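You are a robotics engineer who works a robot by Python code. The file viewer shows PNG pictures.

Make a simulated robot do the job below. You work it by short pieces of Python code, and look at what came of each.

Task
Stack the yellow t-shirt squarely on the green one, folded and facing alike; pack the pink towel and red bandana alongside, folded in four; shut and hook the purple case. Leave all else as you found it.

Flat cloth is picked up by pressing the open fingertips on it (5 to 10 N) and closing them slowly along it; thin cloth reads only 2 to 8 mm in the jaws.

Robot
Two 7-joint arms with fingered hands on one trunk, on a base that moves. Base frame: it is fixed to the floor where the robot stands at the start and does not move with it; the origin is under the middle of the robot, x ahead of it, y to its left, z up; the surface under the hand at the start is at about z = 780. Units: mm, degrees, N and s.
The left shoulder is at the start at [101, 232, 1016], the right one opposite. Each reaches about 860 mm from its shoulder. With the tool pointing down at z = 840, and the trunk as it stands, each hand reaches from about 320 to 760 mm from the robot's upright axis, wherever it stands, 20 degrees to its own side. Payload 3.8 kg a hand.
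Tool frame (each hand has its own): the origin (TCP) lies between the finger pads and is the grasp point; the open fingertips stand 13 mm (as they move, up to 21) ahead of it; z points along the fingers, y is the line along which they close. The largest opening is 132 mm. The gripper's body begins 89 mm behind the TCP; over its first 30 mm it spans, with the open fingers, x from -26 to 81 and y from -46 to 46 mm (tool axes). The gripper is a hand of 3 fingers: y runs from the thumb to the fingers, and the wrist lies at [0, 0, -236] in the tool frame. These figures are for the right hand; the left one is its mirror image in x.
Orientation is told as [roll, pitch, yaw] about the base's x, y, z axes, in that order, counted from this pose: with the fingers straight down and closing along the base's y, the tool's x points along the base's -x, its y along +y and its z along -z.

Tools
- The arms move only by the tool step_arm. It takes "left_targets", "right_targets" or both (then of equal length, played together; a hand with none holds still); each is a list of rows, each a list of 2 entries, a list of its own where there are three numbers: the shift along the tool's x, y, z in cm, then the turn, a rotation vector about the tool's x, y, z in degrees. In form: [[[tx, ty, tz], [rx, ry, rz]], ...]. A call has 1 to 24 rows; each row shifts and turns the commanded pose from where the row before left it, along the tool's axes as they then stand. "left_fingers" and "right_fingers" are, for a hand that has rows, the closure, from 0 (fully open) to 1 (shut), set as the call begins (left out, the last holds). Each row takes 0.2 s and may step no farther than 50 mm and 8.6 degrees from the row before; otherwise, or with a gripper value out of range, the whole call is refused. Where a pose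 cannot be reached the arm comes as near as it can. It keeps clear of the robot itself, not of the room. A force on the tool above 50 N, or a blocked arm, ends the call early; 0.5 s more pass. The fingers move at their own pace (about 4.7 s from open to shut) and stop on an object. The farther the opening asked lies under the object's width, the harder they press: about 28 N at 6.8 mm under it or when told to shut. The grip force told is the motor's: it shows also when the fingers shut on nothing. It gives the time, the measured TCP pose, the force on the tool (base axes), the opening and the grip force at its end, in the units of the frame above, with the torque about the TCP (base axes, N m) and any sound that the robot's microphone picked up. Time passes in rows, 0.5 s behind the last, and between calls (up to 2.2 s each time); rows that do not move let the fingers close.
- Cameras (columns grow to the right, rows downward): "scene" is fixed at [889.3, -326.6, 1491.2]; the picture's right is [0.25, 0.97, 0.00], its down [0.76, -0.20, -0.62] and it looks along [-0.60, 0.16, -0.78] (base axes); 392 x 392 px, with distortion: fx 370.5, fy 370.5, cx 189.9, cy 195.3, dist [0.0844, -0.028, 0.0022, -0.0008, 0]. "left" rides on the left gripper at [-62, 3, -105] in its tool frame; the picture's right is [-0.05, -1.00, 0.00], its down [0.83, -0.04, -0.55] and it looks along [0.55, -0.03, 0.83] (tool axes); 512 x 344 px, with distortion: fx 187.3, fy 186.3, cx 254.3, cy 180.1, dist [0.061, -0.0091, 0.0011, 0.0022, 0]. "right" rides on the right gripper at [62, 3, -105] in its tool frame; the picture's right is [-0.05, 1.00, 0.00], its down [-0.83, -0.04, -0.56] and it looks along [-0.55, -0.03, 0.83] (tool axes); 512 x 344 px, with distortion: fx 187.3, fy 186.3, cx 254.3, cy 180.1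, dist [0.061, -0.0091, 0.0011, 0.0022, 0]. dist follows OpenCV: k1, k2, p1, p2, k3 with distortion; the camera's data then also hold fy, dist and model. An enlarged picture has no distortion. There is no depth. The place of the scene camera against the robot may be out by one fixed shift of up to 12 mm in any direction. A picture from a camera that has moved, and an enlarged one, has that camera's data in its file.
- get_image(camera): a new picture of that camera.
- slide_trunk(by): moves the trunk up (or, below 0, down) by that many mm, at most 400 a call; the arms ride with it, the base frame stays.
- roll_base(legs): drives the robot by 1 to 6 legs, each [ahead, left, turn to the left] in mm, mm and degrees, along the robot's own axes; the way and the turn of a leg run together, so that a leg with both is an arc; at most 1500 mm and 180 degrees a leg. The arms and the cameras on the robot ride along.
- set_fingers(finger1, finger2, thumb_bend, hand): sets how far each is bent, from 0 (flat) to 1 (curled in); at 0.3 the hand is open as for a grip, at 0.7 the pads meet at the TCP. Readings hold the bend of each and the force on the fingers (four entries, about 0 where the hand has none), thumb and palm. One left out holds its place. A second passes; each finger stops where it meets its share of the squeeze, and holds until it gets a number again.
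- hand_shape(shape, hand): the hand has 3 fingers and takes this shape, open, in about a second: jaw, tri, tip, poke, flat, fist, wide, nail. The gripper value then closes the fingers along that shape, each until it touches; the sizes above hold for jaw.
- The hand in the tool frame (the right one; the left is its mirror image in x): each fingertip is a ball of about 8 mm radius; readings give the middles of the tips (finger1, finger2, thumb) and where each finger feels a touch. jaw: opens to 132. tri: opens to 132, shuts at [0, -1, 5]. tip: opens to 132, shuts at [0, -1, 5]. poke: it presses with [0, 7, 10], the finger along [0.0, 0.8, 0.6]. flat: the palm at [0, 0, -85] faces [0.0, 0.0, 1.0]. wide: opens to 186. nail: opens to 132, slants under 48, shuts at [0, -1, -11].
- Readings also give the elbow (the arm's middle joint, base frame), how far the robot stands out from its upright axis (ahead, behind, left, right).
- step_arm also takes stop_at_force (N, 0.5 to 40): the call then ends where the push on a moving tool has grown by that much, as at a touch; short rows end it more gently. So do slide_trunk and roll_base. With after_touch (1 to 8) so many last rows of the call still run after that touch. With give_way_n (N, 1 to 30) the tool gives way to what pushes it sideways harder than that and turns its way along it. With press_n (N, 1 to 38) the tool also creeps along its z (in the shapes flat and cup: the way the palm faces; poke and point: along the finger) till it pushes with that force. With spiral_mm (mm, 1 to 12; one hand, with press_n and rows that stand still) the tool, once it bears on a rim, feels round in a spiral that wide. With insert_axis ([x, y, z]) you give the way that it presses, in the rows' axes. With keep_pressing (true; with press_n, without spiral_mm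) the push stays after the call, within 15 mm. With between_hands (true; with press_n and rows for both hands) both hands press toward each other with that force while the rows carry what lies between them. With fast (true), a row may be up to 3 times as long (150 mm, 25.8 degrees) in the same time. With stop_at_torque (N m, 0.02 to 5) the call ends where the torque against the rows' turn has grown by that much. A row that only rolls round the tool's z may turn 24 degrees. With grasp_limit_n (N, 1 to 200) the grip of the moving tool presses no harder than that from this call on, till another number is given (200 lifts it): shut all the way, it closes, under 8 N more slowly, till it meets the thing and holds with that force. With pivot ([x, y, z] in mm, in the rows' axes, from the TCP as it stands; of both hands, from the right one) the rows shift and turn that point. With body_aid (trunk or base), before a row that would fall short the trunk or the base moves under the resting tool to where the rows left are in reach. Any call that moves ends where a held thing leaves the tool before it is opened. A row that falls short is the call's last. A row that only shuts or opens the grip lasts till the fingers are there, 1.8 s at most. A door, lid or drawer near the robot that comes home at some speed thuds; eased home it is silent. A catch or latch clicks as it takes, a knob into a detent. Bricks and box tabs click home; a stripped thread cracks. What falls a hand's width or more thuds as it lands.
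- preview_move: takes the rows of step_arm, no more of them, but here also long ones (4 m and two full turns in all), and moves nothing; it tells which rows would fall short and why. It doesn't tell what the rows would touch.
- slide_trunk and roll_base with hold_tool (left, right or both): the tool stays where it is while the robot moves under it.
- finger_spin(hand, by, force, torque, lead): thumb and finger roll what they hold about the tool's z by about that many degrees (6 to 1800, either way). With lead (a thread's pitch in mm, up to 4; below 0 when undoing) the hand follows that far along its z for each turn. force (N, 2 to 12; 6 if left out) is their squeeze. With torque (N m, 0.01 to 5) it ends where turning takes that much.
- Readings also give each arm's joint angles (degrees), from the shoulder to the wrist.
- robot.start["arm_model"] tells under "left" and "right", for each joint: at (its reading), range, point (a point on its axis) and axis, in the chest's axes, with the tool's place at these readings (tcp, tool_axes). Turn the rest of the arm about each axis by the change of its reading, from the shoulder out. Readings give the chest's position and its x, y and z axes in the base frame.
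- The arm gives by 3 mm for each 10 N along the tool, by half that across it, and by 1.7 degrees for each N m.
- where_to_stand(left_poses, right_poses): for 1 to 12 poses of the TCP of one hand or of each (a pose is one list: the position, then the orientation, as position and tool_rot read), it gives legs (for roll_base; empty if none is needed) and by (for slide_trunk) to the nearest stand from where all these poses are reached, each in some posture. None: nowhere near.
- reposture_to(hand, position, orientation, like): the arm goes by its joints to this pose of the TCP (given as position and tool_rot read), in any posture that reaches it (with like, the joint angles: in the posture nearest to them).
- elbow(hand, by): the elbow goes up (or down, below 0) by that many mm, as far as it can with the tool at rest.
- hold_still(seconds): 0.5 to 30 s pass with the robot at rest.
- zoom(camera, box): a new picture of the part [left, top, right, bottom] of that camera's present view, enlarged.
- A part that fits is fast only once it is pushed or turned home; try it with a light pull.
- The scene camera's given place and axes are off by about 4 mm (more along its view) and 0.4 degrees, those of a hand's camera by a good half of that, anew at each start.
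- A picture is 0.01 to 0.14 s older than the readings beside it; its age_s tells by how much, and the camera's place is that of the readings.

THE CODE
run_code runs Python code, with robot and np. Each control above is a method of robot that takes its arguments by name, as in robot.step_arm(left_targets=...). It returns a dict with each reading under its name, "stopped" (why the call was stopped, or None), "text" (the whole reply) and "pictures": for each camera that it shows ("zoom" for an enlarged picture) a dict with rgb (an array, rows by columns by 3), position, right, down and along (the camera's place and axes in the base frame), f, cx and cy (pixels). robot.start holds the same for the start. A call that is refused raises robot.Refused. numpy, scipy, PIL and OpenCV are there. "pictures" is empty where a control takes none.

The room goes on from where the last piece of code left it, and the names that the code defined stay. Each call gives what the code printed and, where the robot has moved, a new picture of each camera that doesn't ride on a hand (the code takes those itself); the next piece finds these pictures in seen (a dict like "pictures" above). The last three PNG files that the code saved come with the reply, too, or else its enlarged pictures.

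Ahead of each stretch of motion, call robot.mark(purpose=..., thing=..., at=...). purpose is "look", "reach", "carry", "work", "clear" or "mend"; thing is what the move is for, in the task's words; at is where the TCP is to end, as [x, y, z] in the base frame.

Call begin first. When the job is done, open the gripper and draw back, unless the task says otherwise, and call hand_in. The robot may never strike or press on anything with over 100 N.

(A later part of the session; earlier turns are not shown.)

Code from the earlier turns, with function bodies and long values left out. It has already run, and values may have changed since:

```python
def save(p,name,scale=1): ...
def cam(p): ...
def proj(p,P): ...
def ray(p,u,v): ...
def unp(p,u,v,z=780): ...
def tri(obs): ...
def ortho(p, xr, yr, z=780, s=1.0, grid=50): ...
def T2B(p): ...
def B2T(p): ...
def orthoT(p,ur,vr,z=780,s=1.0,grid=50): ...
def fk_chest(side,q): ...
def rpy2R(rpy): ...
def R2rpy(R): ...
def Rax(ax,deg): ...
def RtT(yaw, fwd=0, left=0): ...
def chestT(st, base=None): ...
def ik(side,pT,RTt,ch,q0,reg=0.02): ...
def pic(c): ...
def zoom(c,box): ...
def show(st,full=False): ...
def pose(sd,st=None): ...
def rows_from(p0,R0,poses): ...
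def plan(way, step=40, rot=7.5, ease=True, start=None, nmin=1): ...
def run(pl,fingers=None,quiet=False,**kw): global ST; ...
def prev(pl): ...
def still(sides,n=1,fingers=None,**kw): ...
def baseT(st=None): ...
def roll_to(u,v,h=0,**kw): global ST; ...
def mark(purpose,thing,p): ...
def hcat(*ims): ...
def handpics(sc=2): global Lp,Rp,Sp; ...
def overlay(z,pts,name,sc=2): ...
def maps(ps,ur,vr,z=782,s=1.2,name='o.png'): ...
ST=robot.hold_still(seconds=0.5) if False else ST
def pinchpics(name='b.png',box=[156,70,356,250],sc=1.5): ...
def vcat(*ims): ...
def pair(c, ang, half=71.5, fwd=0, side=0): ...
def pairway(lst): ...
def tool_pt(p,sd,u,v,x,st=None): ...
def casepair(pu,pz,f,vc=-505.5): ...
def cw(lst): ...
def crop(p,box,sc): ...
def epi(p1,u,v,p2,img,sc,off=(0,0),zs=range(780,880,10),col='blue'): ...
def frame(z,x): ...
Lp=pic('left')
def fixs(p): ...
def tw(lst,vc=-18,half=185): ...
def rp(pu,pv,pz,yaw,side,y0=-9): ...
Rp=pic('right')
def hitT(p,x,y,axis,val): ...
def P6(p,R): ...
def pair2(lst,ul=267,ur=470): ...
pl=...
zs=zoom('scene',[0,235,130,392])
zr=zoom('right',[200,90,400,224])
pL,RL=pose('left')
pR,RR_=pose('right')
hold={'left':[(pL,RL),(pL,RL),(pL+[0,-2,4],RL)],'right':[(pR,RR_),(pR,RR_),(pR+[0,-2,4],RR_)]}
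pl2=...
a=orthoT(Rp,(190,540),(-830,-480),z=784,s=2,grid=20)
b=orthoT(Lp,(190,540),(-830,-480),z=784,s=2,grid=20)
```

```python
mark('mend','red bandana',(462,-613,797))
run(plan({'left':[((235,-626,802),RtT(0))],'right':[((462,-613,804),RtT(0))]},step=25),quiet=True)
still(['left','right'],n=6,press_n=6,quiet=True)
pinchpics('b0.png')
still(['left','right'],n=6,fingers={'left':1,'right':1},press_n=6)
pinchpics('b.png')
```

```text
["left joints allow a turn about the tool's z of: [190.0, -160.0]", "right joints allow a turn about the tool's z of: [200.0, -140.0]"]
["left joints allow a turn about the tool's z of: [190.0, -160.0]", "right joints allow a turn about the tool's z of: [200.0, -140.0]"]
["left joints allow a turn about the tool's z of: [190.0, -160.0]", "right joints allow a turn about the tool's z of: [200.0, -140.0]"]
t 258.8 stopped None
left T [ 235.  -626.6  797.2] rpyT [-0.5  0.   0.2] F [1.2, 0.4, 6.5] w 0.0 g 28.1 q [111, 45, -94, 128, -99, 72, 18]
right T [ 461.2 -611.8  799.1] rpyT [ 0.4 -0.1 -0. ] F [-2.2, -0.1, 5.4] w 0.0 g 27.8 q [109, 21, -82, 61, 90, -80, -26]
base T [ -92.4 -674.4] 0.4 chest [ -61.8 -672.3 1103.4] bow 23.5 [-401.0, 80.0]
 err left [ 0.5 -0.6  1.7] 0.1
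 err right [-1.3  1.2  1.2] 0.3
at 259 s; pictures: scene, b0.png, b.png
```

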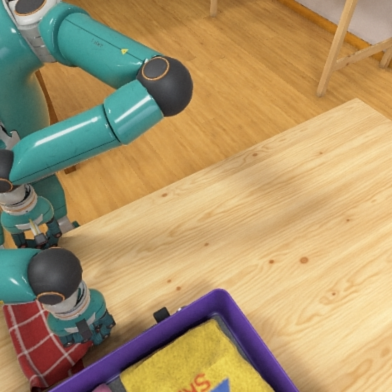

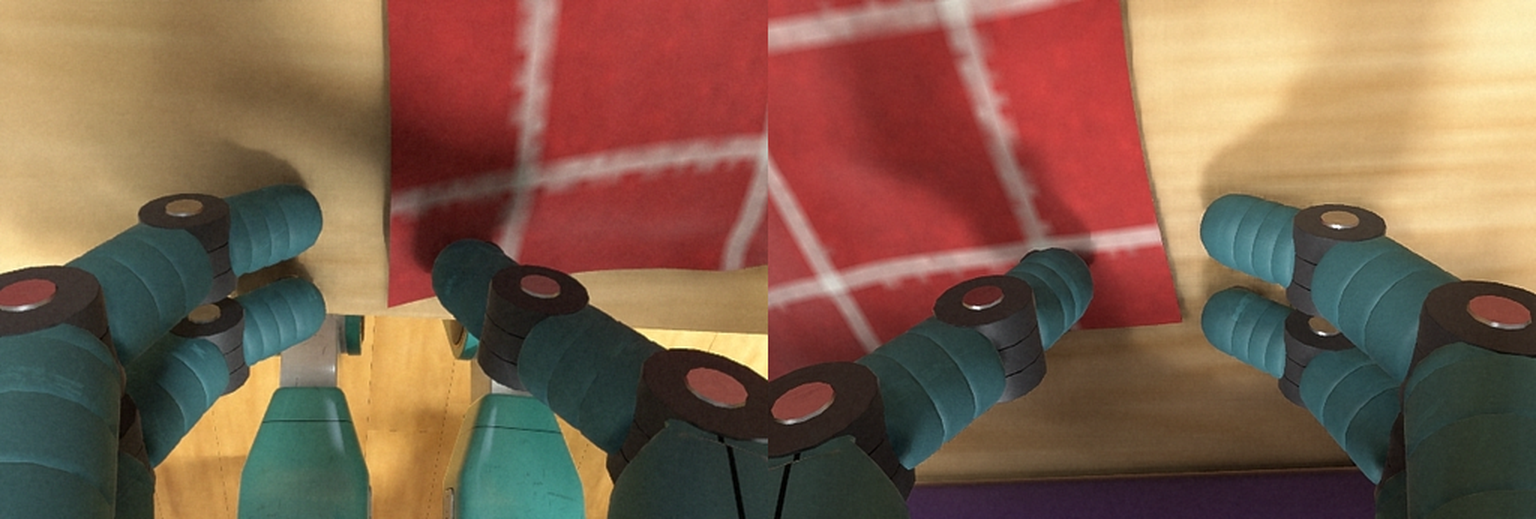

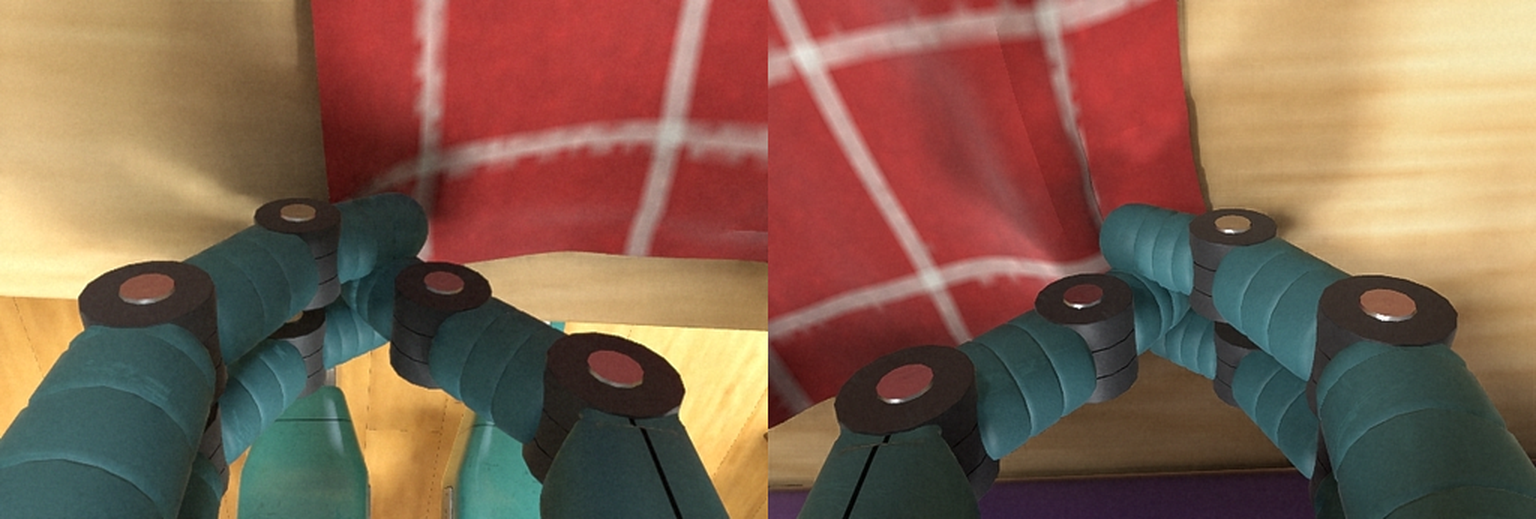

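```python
run(plan({'left':[((237,-636,830),RtT(0))],'right':[((461,-624,832),RtT(0))]},step=12))
handpics()
pinchpics('b.png')
```

```text
["left joints allow a turn about the tool's z of: [190.0, -150.0]", "right joints allow a turn about the tool's z of: [200.0, -140.0]"]
t 260.1 stopped None
left T [ 237.  -635.4  827.9] rpyT [0.1 0.2 0.2] F [0.1, -0.4, -0.4] w 0.0 g 8.3 q [114, 45, -90, 128, -93, 74, 18]
right T [ 461.7 -624.9  830. ] rpyT [-0.1  0.2 -0.1] F [0.1, 0.2, -0.2] w 0.0 g 28.1 q [111, 24, -80, 65, 92, -84, -25]
base T [ -92.5 -674.3] 0.4 chest [ -61.2 -672.4 1103.2] bow 23.5 [-401.0, 80.0]
 err left [-0.   0.6 -2.1] 0.3
 err right [ 0.7 -0.9 -2. ] 0.2
at 260 s; pictures: scene, l.png, r.png, b.png
```

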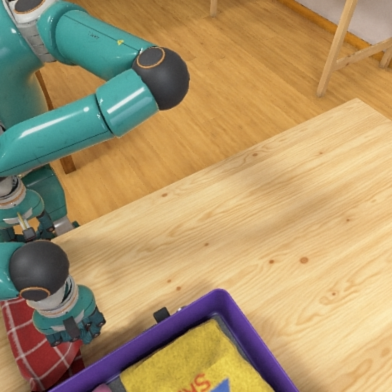

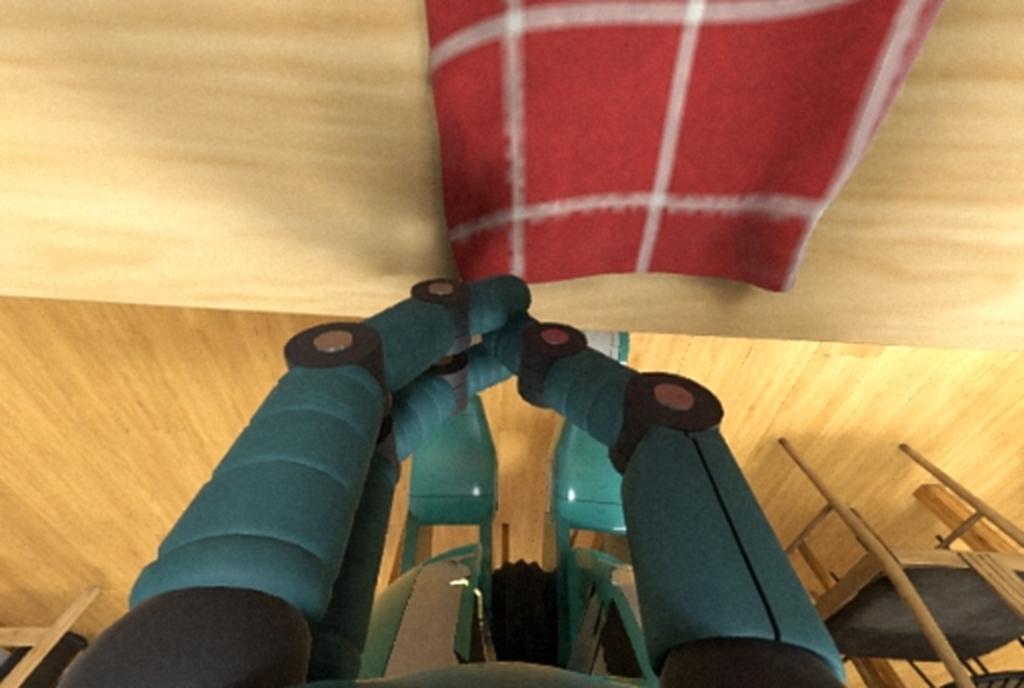

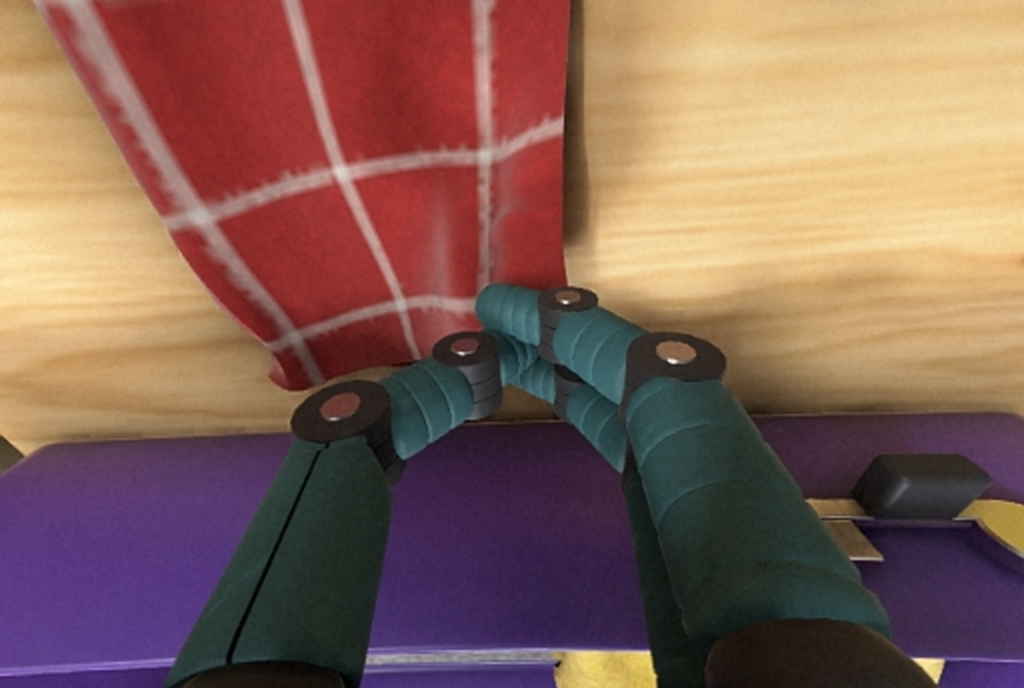

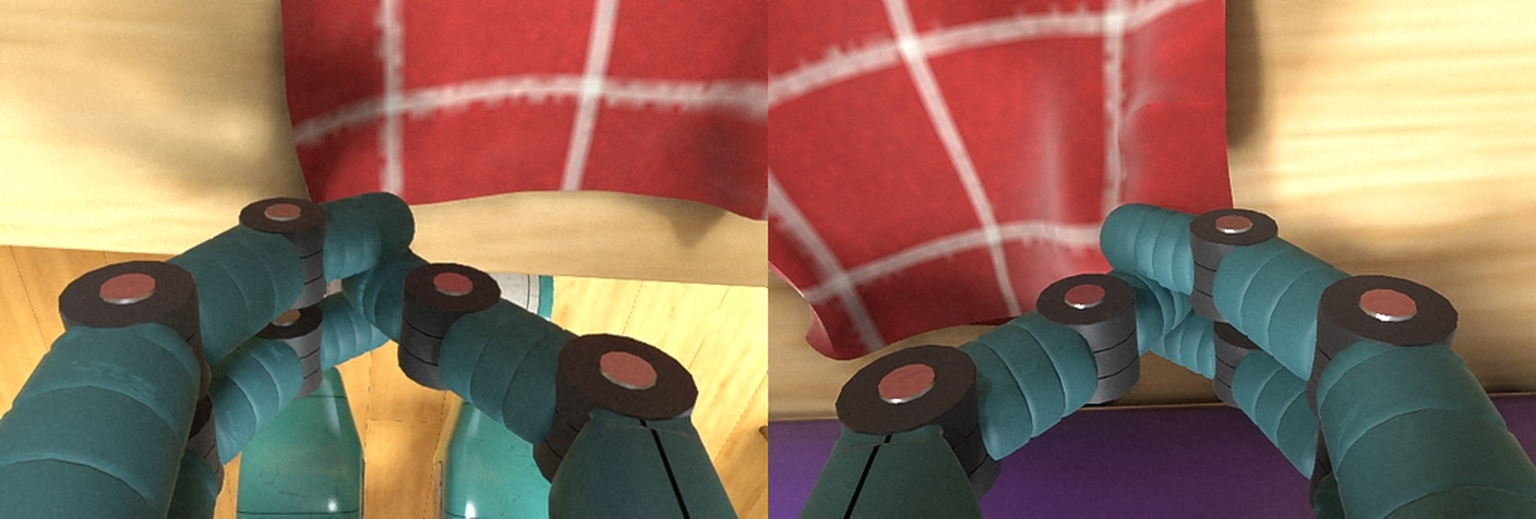

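```python
a=orthoT(Rp,(190,540),(-830,-480),z=784,s=2,grid=20);b=orthoT(Lp,(190,540),(-830,-480),z=784,s=2,grid=20)
hcat(a,b).save('o.png')
zs=zoom('scene',[0,235,130,392]);save(zs,'s.png',1.5)
zl=zoom('left',[200,70,430,170]);save(zl,'b.png',2)
```

```text
at 260 s; pictures: o.png, s.png, b.png
```

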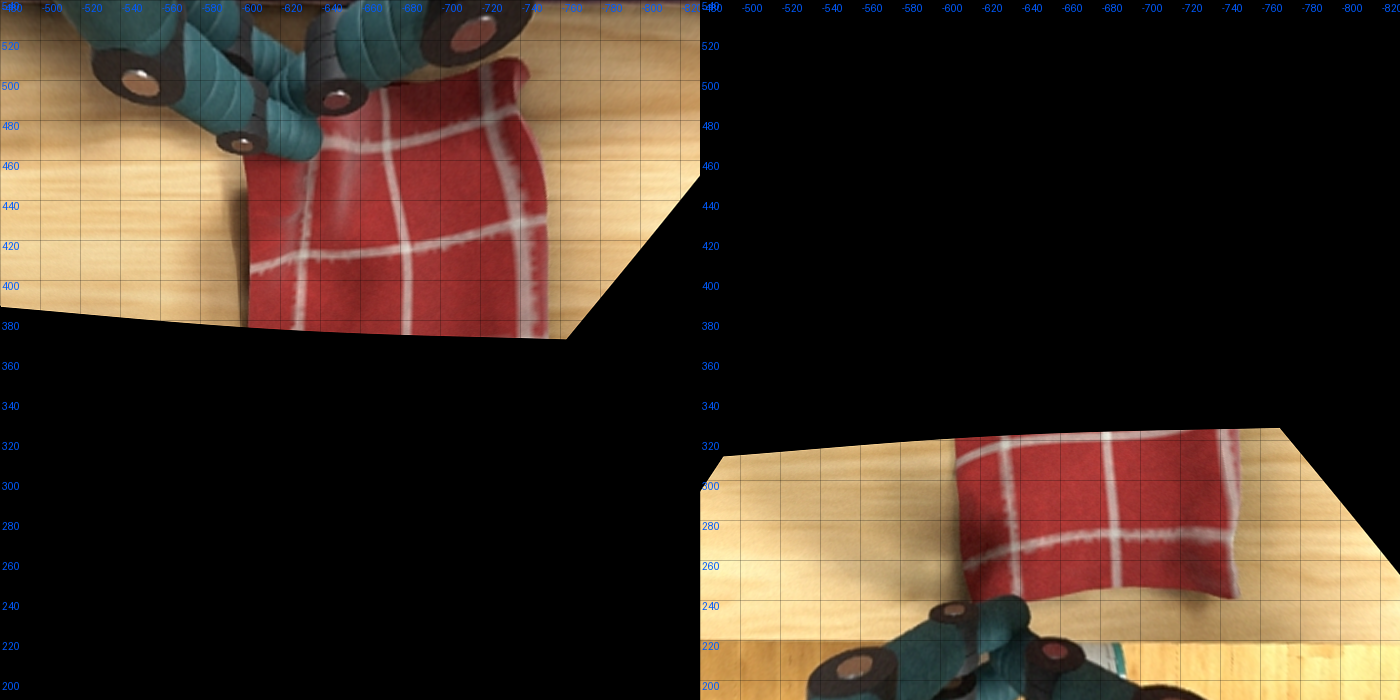

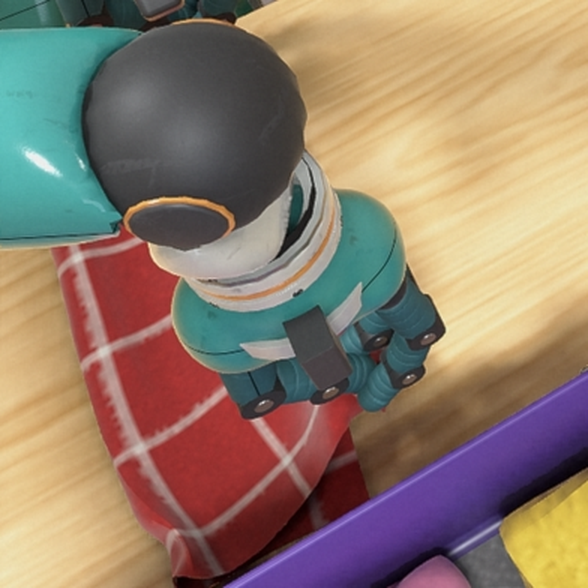

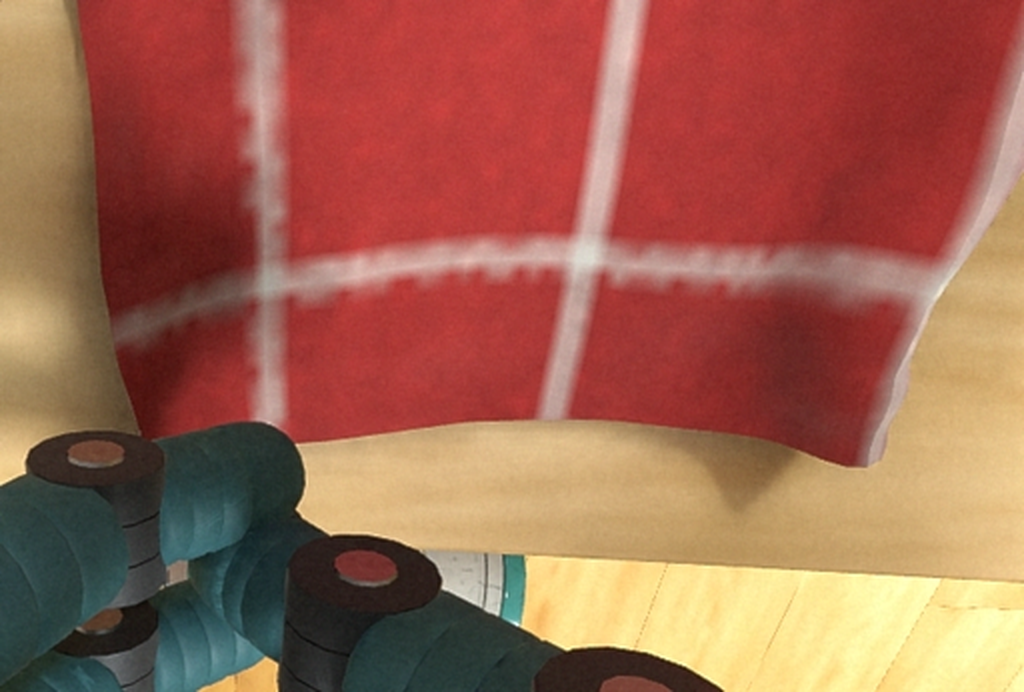

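```python
Z=fixs(zs)
for px in [(371,497),(352,430),(330,522),(310,380)]: print(hitT(Z,px[0]/1.5,px[1]/1.5,2,784).round())
a=orthoT(Z,(400,540),(-780,-580),z=784,s=3.5,grid=20);b=orthoT(Rp,(400,540),(-780,-580),z=817,s=3.5,grid=20)
hcat(a,b).save('o.png')
print({k:v for k,v in ST.items() if 'tips' in k})
```

```text
[ 500. -642.  784.]
[ 466. -638.  784.]
[ 500. -662.  784.]
[ 433. -647.  784.]
{'left_fingertips': [[-12.3, 1.1, 4.1], [11.5, 1.9, 5.2], [0.2, 0.5, 1.8]], 'right_fingertips': [[12.1, -2.1, 3.4], [-12.4, 5.1, 4.8], [-0.9, 2.3, 1.0]]}
at 260 s; pictures: o.png
```

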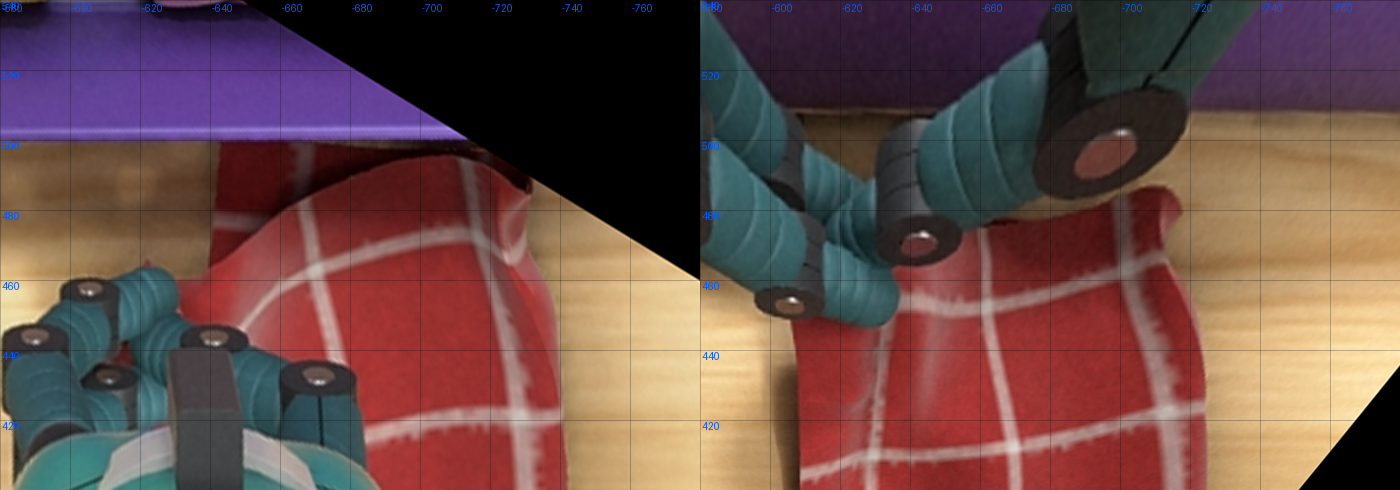

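```python
mark('mend','red bandana',(484,-660,802))
run(plan({'left':[((248,-636,838),RtT(0)),((258,-638,840),RtT(0)),((262,-640,840),RtT(0))],'right':[((470,-642,834),RtT(0)),((481,-658,824),RtT(0)),((484,-660,802),RtT(0))]},step=10),fingers={'left':0.77})
handpics()
a=orthoT(Rp,(190,540),(-830,-480),z=784,s=2,grid=20);b=orthoT(Lp,(190,540),(-830,-480),z=784,s=2,grid=20)
hcat(a,b).save('o.png')
```

```text
["left joints allow a turn about the tool's z of: [180.0, -160.0]", "right joints allow a turn about the tool's z of: [200.0, -140.0]"]
t 262.3 stopped None
left T [ 261.6 -639.4  840.1] rpyT [0.1 0.2 0.2] F [0.0, -0.3, -0.3] w 32.2 g 0.1 q [115, 46, -89, 124, -90, 75, 12]
right T [ 484.8 -659.9  802.2] rpyT [-0.3 -0.3 -0.1] F [0.0, 0.1, 1.8] w 0.0 g 28.1 q [107, 26, -81, 63, 89, -82, -30]
base T [ -92.5 -674.3] 0.4 chest [ -61.4 -672.4 1103.2] bow 23.5 [-401.0, 80.0]
 err left [-0.4  0.6  0.1] 0.3
 err right [0.8 0.1 0.2] 0.4
at 262 s; pictures: scene, l.png, r.png, o.png
```

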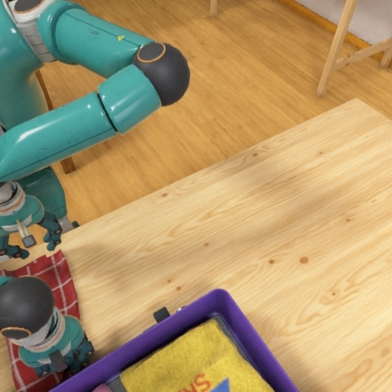

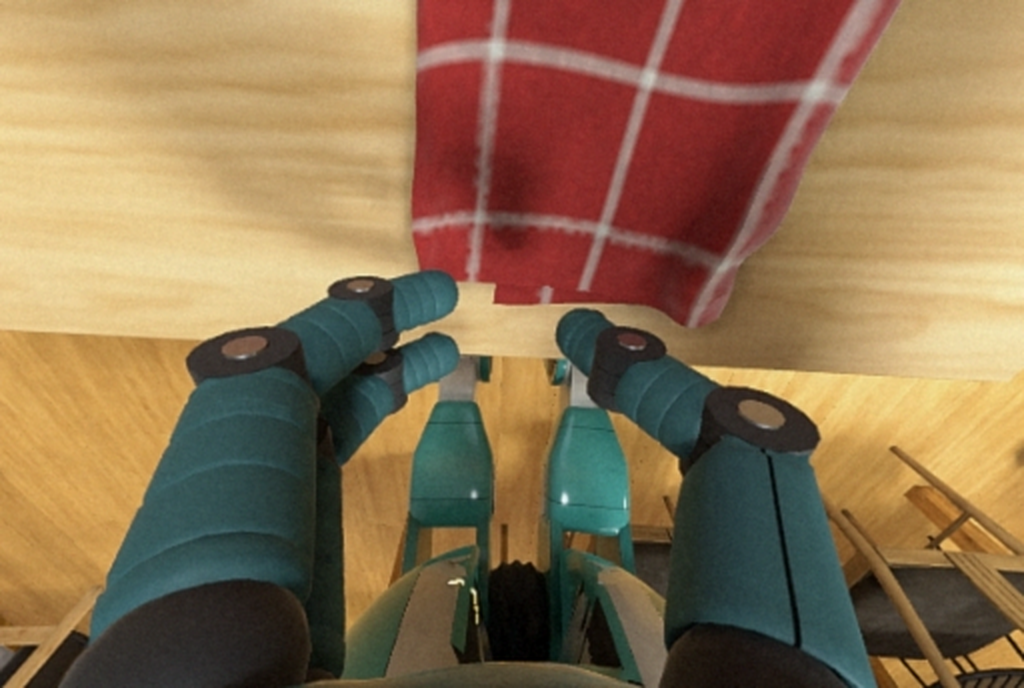

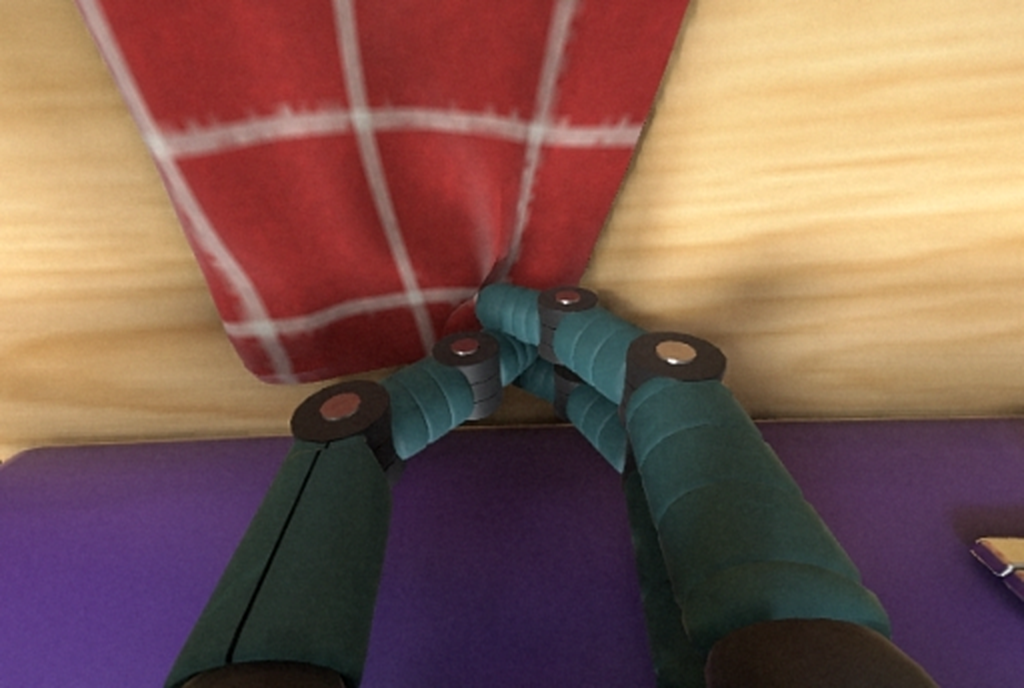

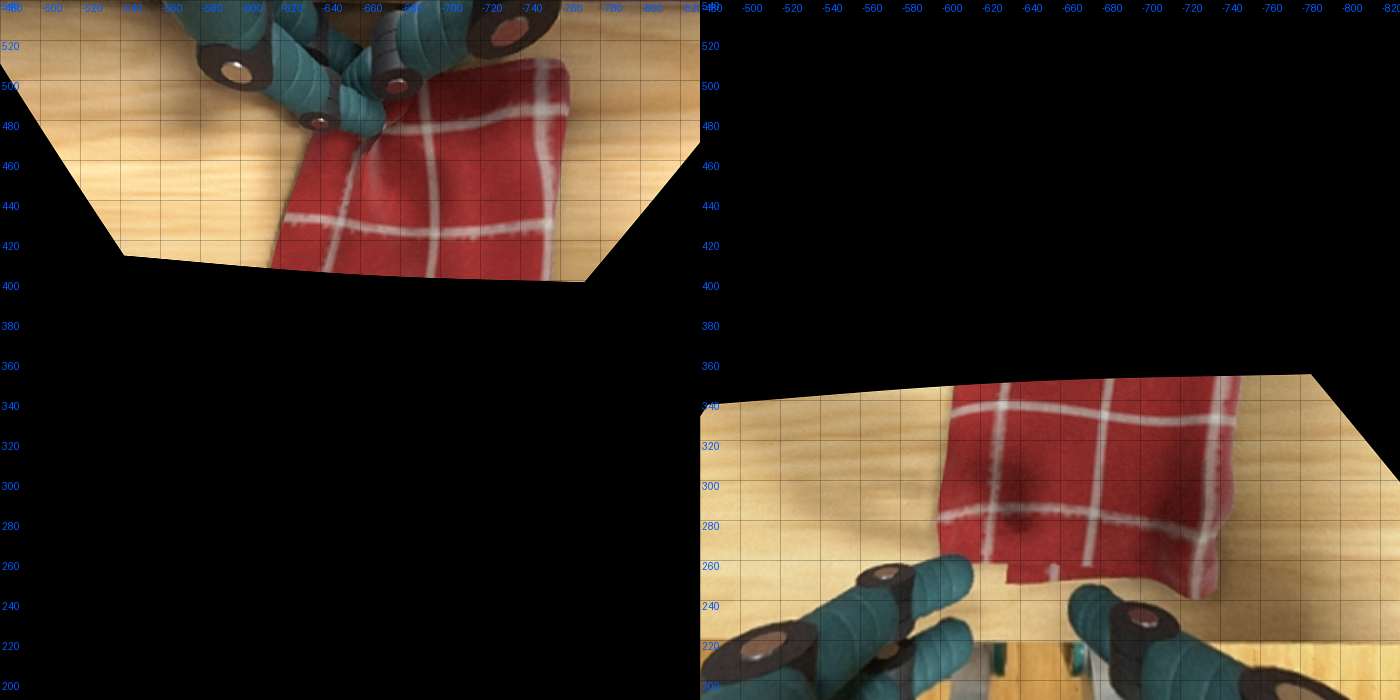

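```python
mark('mend','red bandana',(278,-602,797))
run(plan({'left':[((274,-608,825),RtT(0)),((278,-602,802),RtT(0))]},step=16),fingers={'left':0.83},quiet=True)
still(['left'],n=6,press_n=7,quiet=True)
pinchpics('b0.png')
still(['left'],n=6,fingers={'left':1},press_n=7)
pinchpics('b.png')
```

```text
["left joints allow a turn about the tool's z of: [180.0, -160.0]"]
["left joints allow a turn about the tool's z of: [180.0, -170.0]"]
["left joints allow a turn about the tool's z of: [180.0, -170.0]"]
t 268.2 stopped None
left T [ 278.7 -603.5  792.5] rpyT [ 0.  -0.2 -0.3] F [0.6, -0.5, 7.1] w 0.0 g 28.2 q [110, 50, -94, 123, -97, 71, 7]
right T [ 484.5 -660.1  802. ] rpyT [-0.3 -0.3 -0.1] F [0.1, 0.0, 1.0] w 0.0 g 28.0 q [108, 27, -81, 63, 89, -82, -30]
base T [ -92.4 -674.4] 0.4 chest [ -60.9 -672.4 1101.9] bow 23.7 [-401.0, 80.0]
 err left [ 0.5 -0.9 -2.7] 0.1
at 268 s; pictures: scene, b0.png, b.png
```

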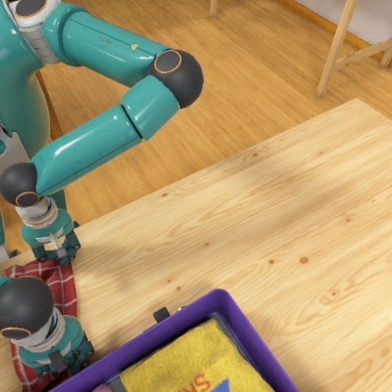

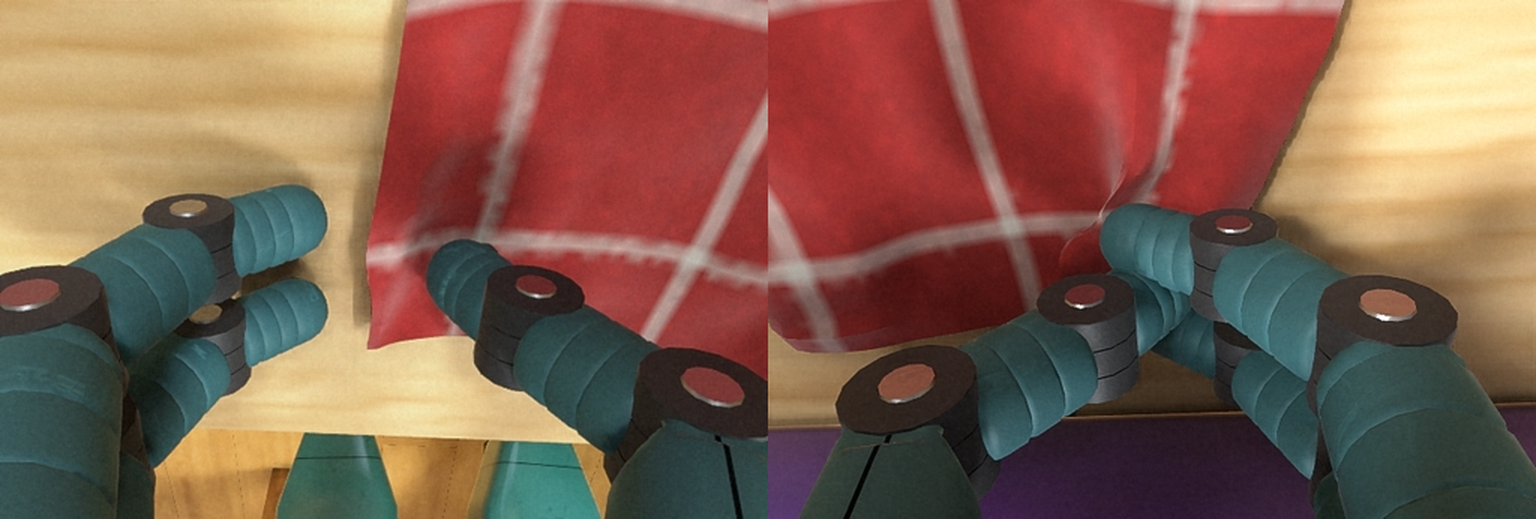

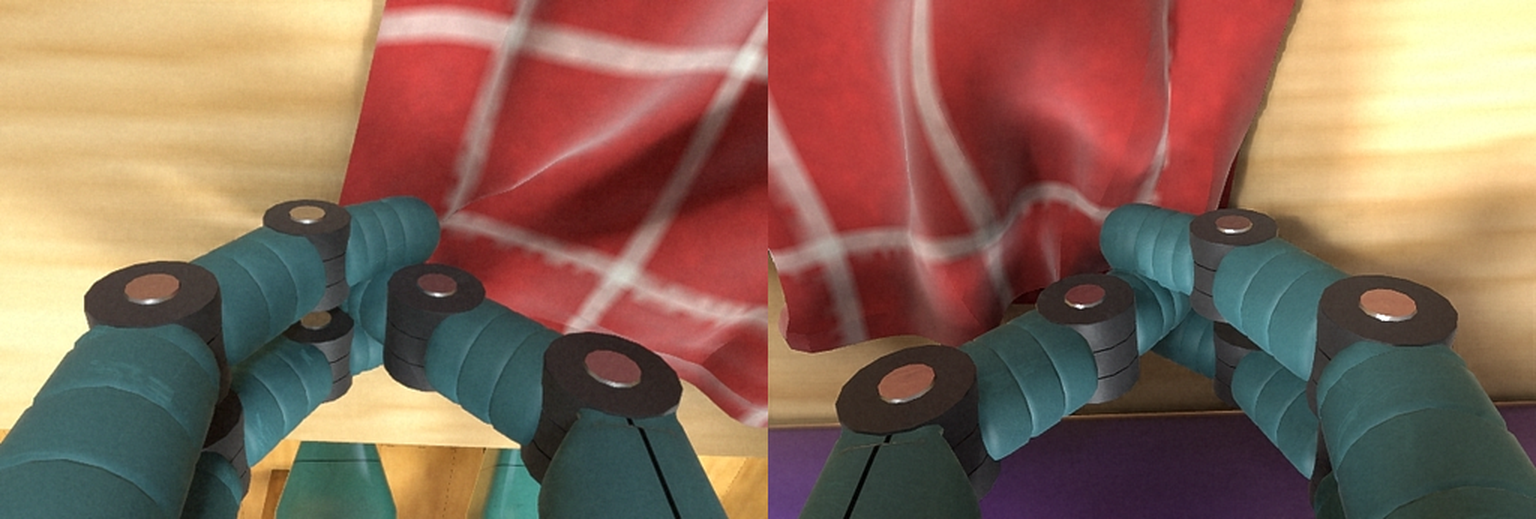

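```python
handpics()
zs=zoom('scene',[0,235,130,392]);save(zs,'s.png',1.5)
```

```text
at 268 s; pictures: l.png, r.png, s.png
```

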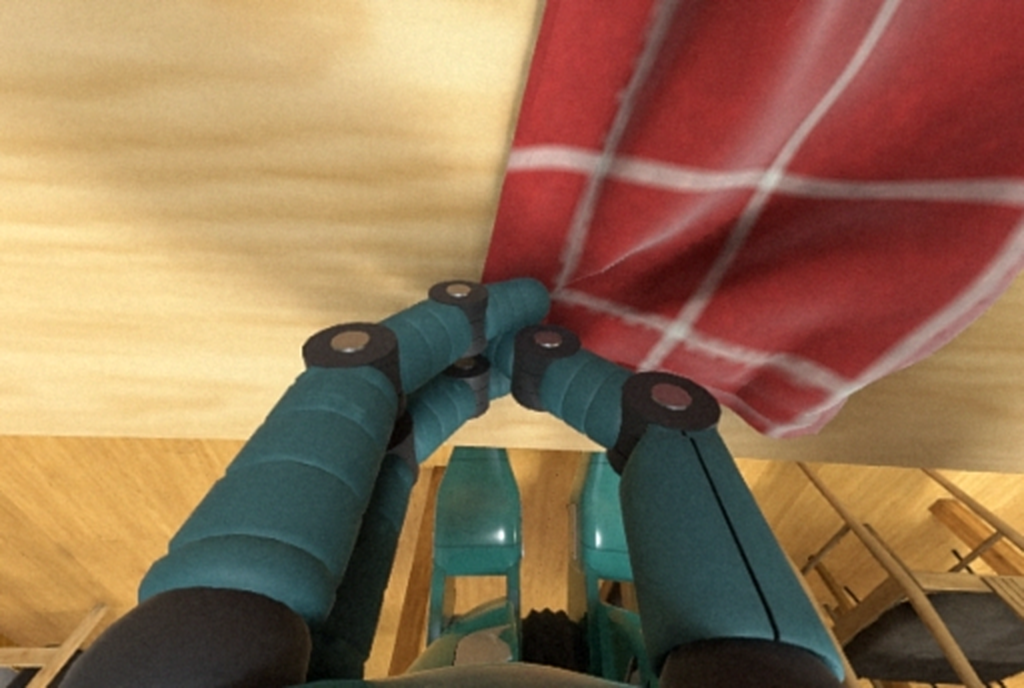

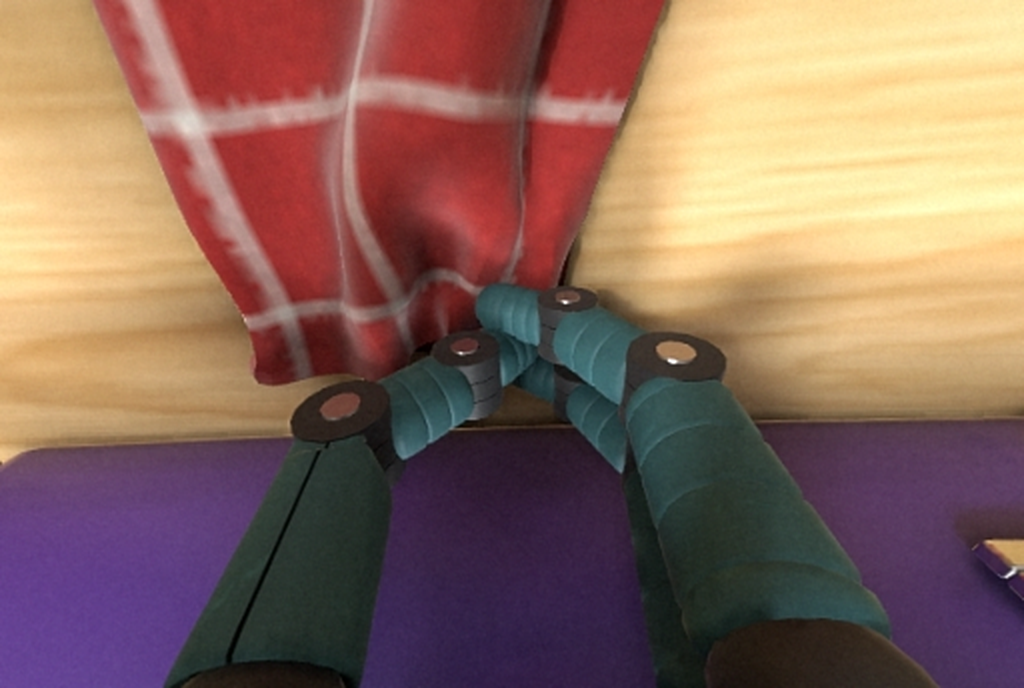

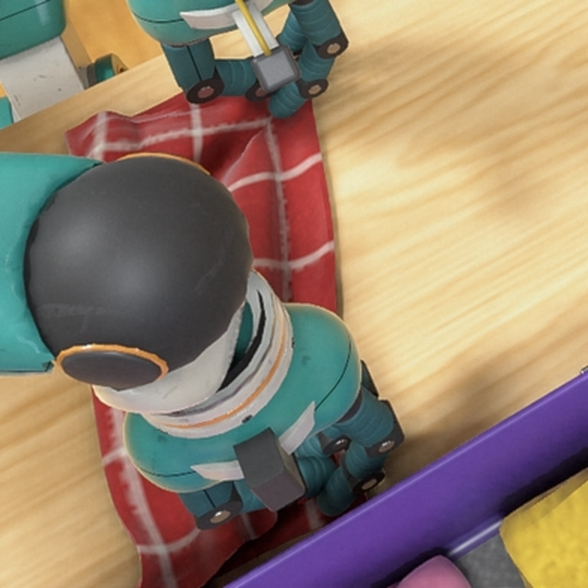

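```python
mark('mend','red bandana',(482,-680,855))
run(plan({'left':[((280,-612,822),RtT(0)),((280,-635,853),RtT(0))],'right':[((483,-664,828),RtT(0)),((482,-678,855),RtT(0))]},step=14))
handpics()
zs=zoom('scene',[0,235,130,392]);save(zs,'s.png',1.5)
```

```text
["left joints allow a turn about the tool's z of: [180.0, -160.0]", "right joints allow a turn about the tool's z of: [200.0, -140.0]"]
t 269.9 stopped None
left T [ 280.2 -634.3  850.4] rpyT [0.1 0.  0.1] F [-0.1, -0.2, -0.7] w 0.0 g 3.0 q [116, 47, -88, 121, -88, 76, 8]
right T [ 481.9 -678.2  854.9] rpyT [0.  0.1 0.5] F [0.1, 0.2, -0.2] w 0.0 g 28.0 q [111, 32, -79, 68, 93, -86, -30]
base T [ -92.4 -674.4] 0.4 chest [ -60.9 -672.4 1102.5] bow 23.6 [-401.0, 80.0]
 err left [ 0.2  0.7 -2.6] 0.1
 err right [-0.1 -0.2 -0.1] 0.5
at 270 s; pictures: scene, l.png, r.png, s.png
```

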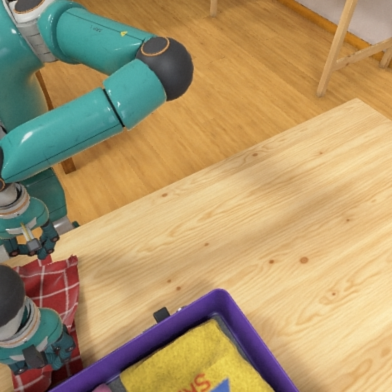

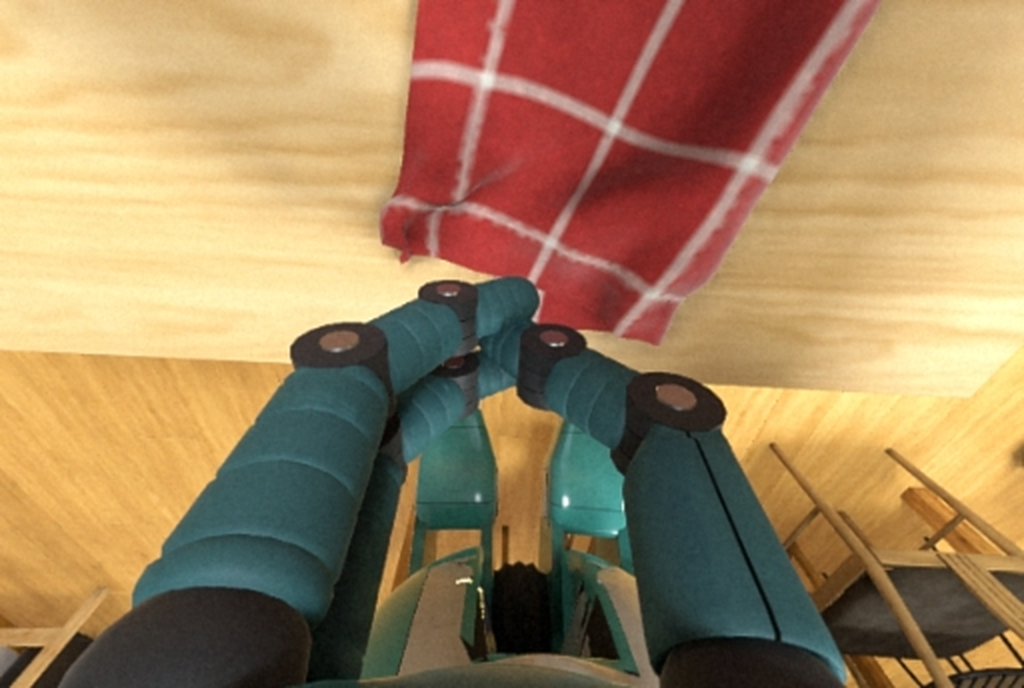

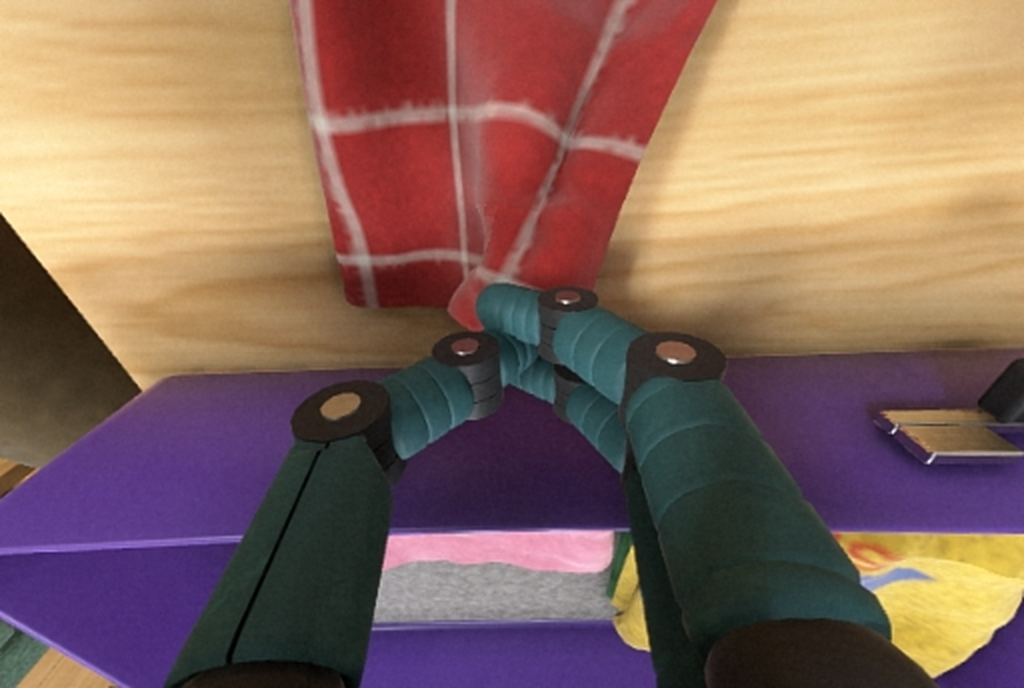

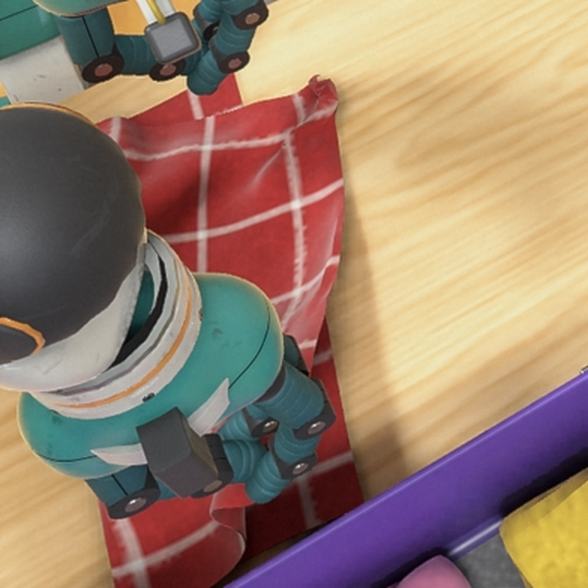

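```python
a=orthoT(fixs(zs),(200,420),(-760,-540),z=784,s=3,grid=20);b=orthoT(Lp,(200,420),(-760,-540),z=784,s=3,grid=20)
hcat(a,b).save('o.png')
zl=zoom('left',[176,70,276,150]);save(zl,'b.png',1.5)
```

```text
at 270 s; pictures: o.png, b.png
```

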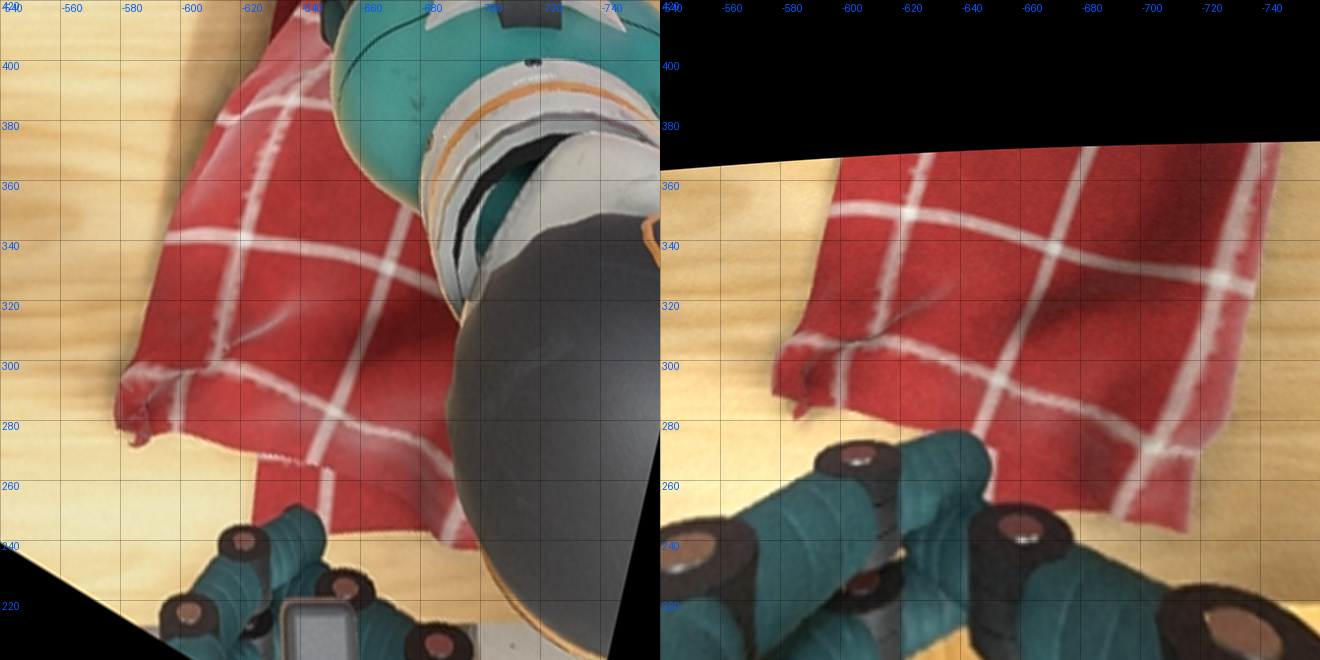

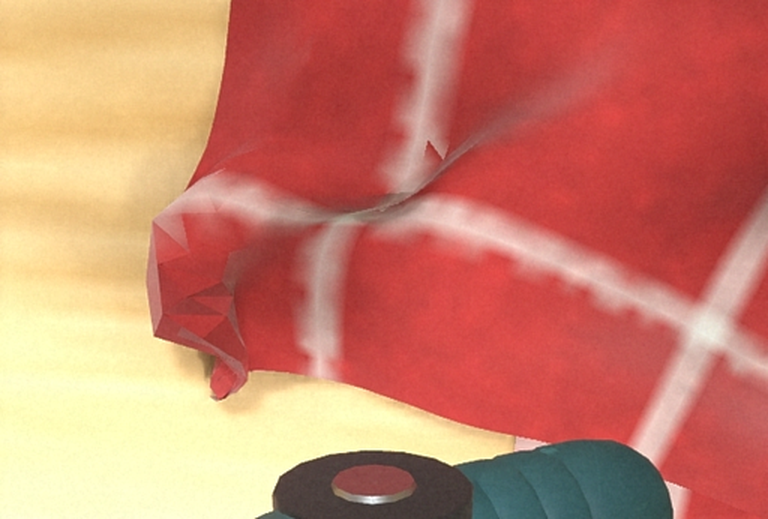

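```python
mark('mend','red bandana',(484,-660,805))
run(plan({'left':[((292,-615,838),RtT(0)),((300,-600,822),RtT(0))],'right':[((483,-668,830),RtT(0)),((483,-660,805),RtT(0))]},step=14),fingers={'left':0.95})
handpics()
zs=zoom('scene',[0,235,130,392])
a=orthoT(fixs(zs),(200,420),(-760,-540),z=784,s=3,grid=20);b=orthoT(Lp,(200,420),(-760,-540),z=784,s=3,grid=20)
hcat(a,b).save('o.png')
print({k:v for k,v in ST.items() if 'tips' in k})
```

```text
["left joints allow a turn about the tool's z of: [170.0, -170.0]", "right joints allow a turn about the tool's z of: [200.0, -140.0]"]
t 271.9 stopped None
left T [ 299.9 -600.1  821.5] rpyT [0.1 0.1 0.2] F [-0.2, -0.3, -0.7] w 11.5 g 0.1 q [112, 52, -90, 120, -92, 74, 2]
right T [ 484.  -659.6  804.6] rpyT [ 0.3 -0.1 -0.2] F [0.2, 0.1, -0.1] w 0.0 g 27.5 q [108, 27, -81, 63, 90, -81, -30]
base T [ -92.4 -674.4] 0.4 chest [ -61.1 -672.4 1102.9] bow 23.6 [-401.0, 80.0]
 err left [-0.1 -0.1 -0.5] 0.2
 err right [ 1.   0.4 -0.4] 0.4
{'left_fingertips': [[-12.0, 12.8, 6.0], [11.9, 14.0, 6.3], [0.2, -13.7, 3.0]], 'right_fingertips': [[12.1, -2.1, 3.4], [-12.4, 5.1, 4.8], [-0.9, 2.3, 1.0]]}
at 272 s; pictures: scene, l.png, r.png, o.png
```

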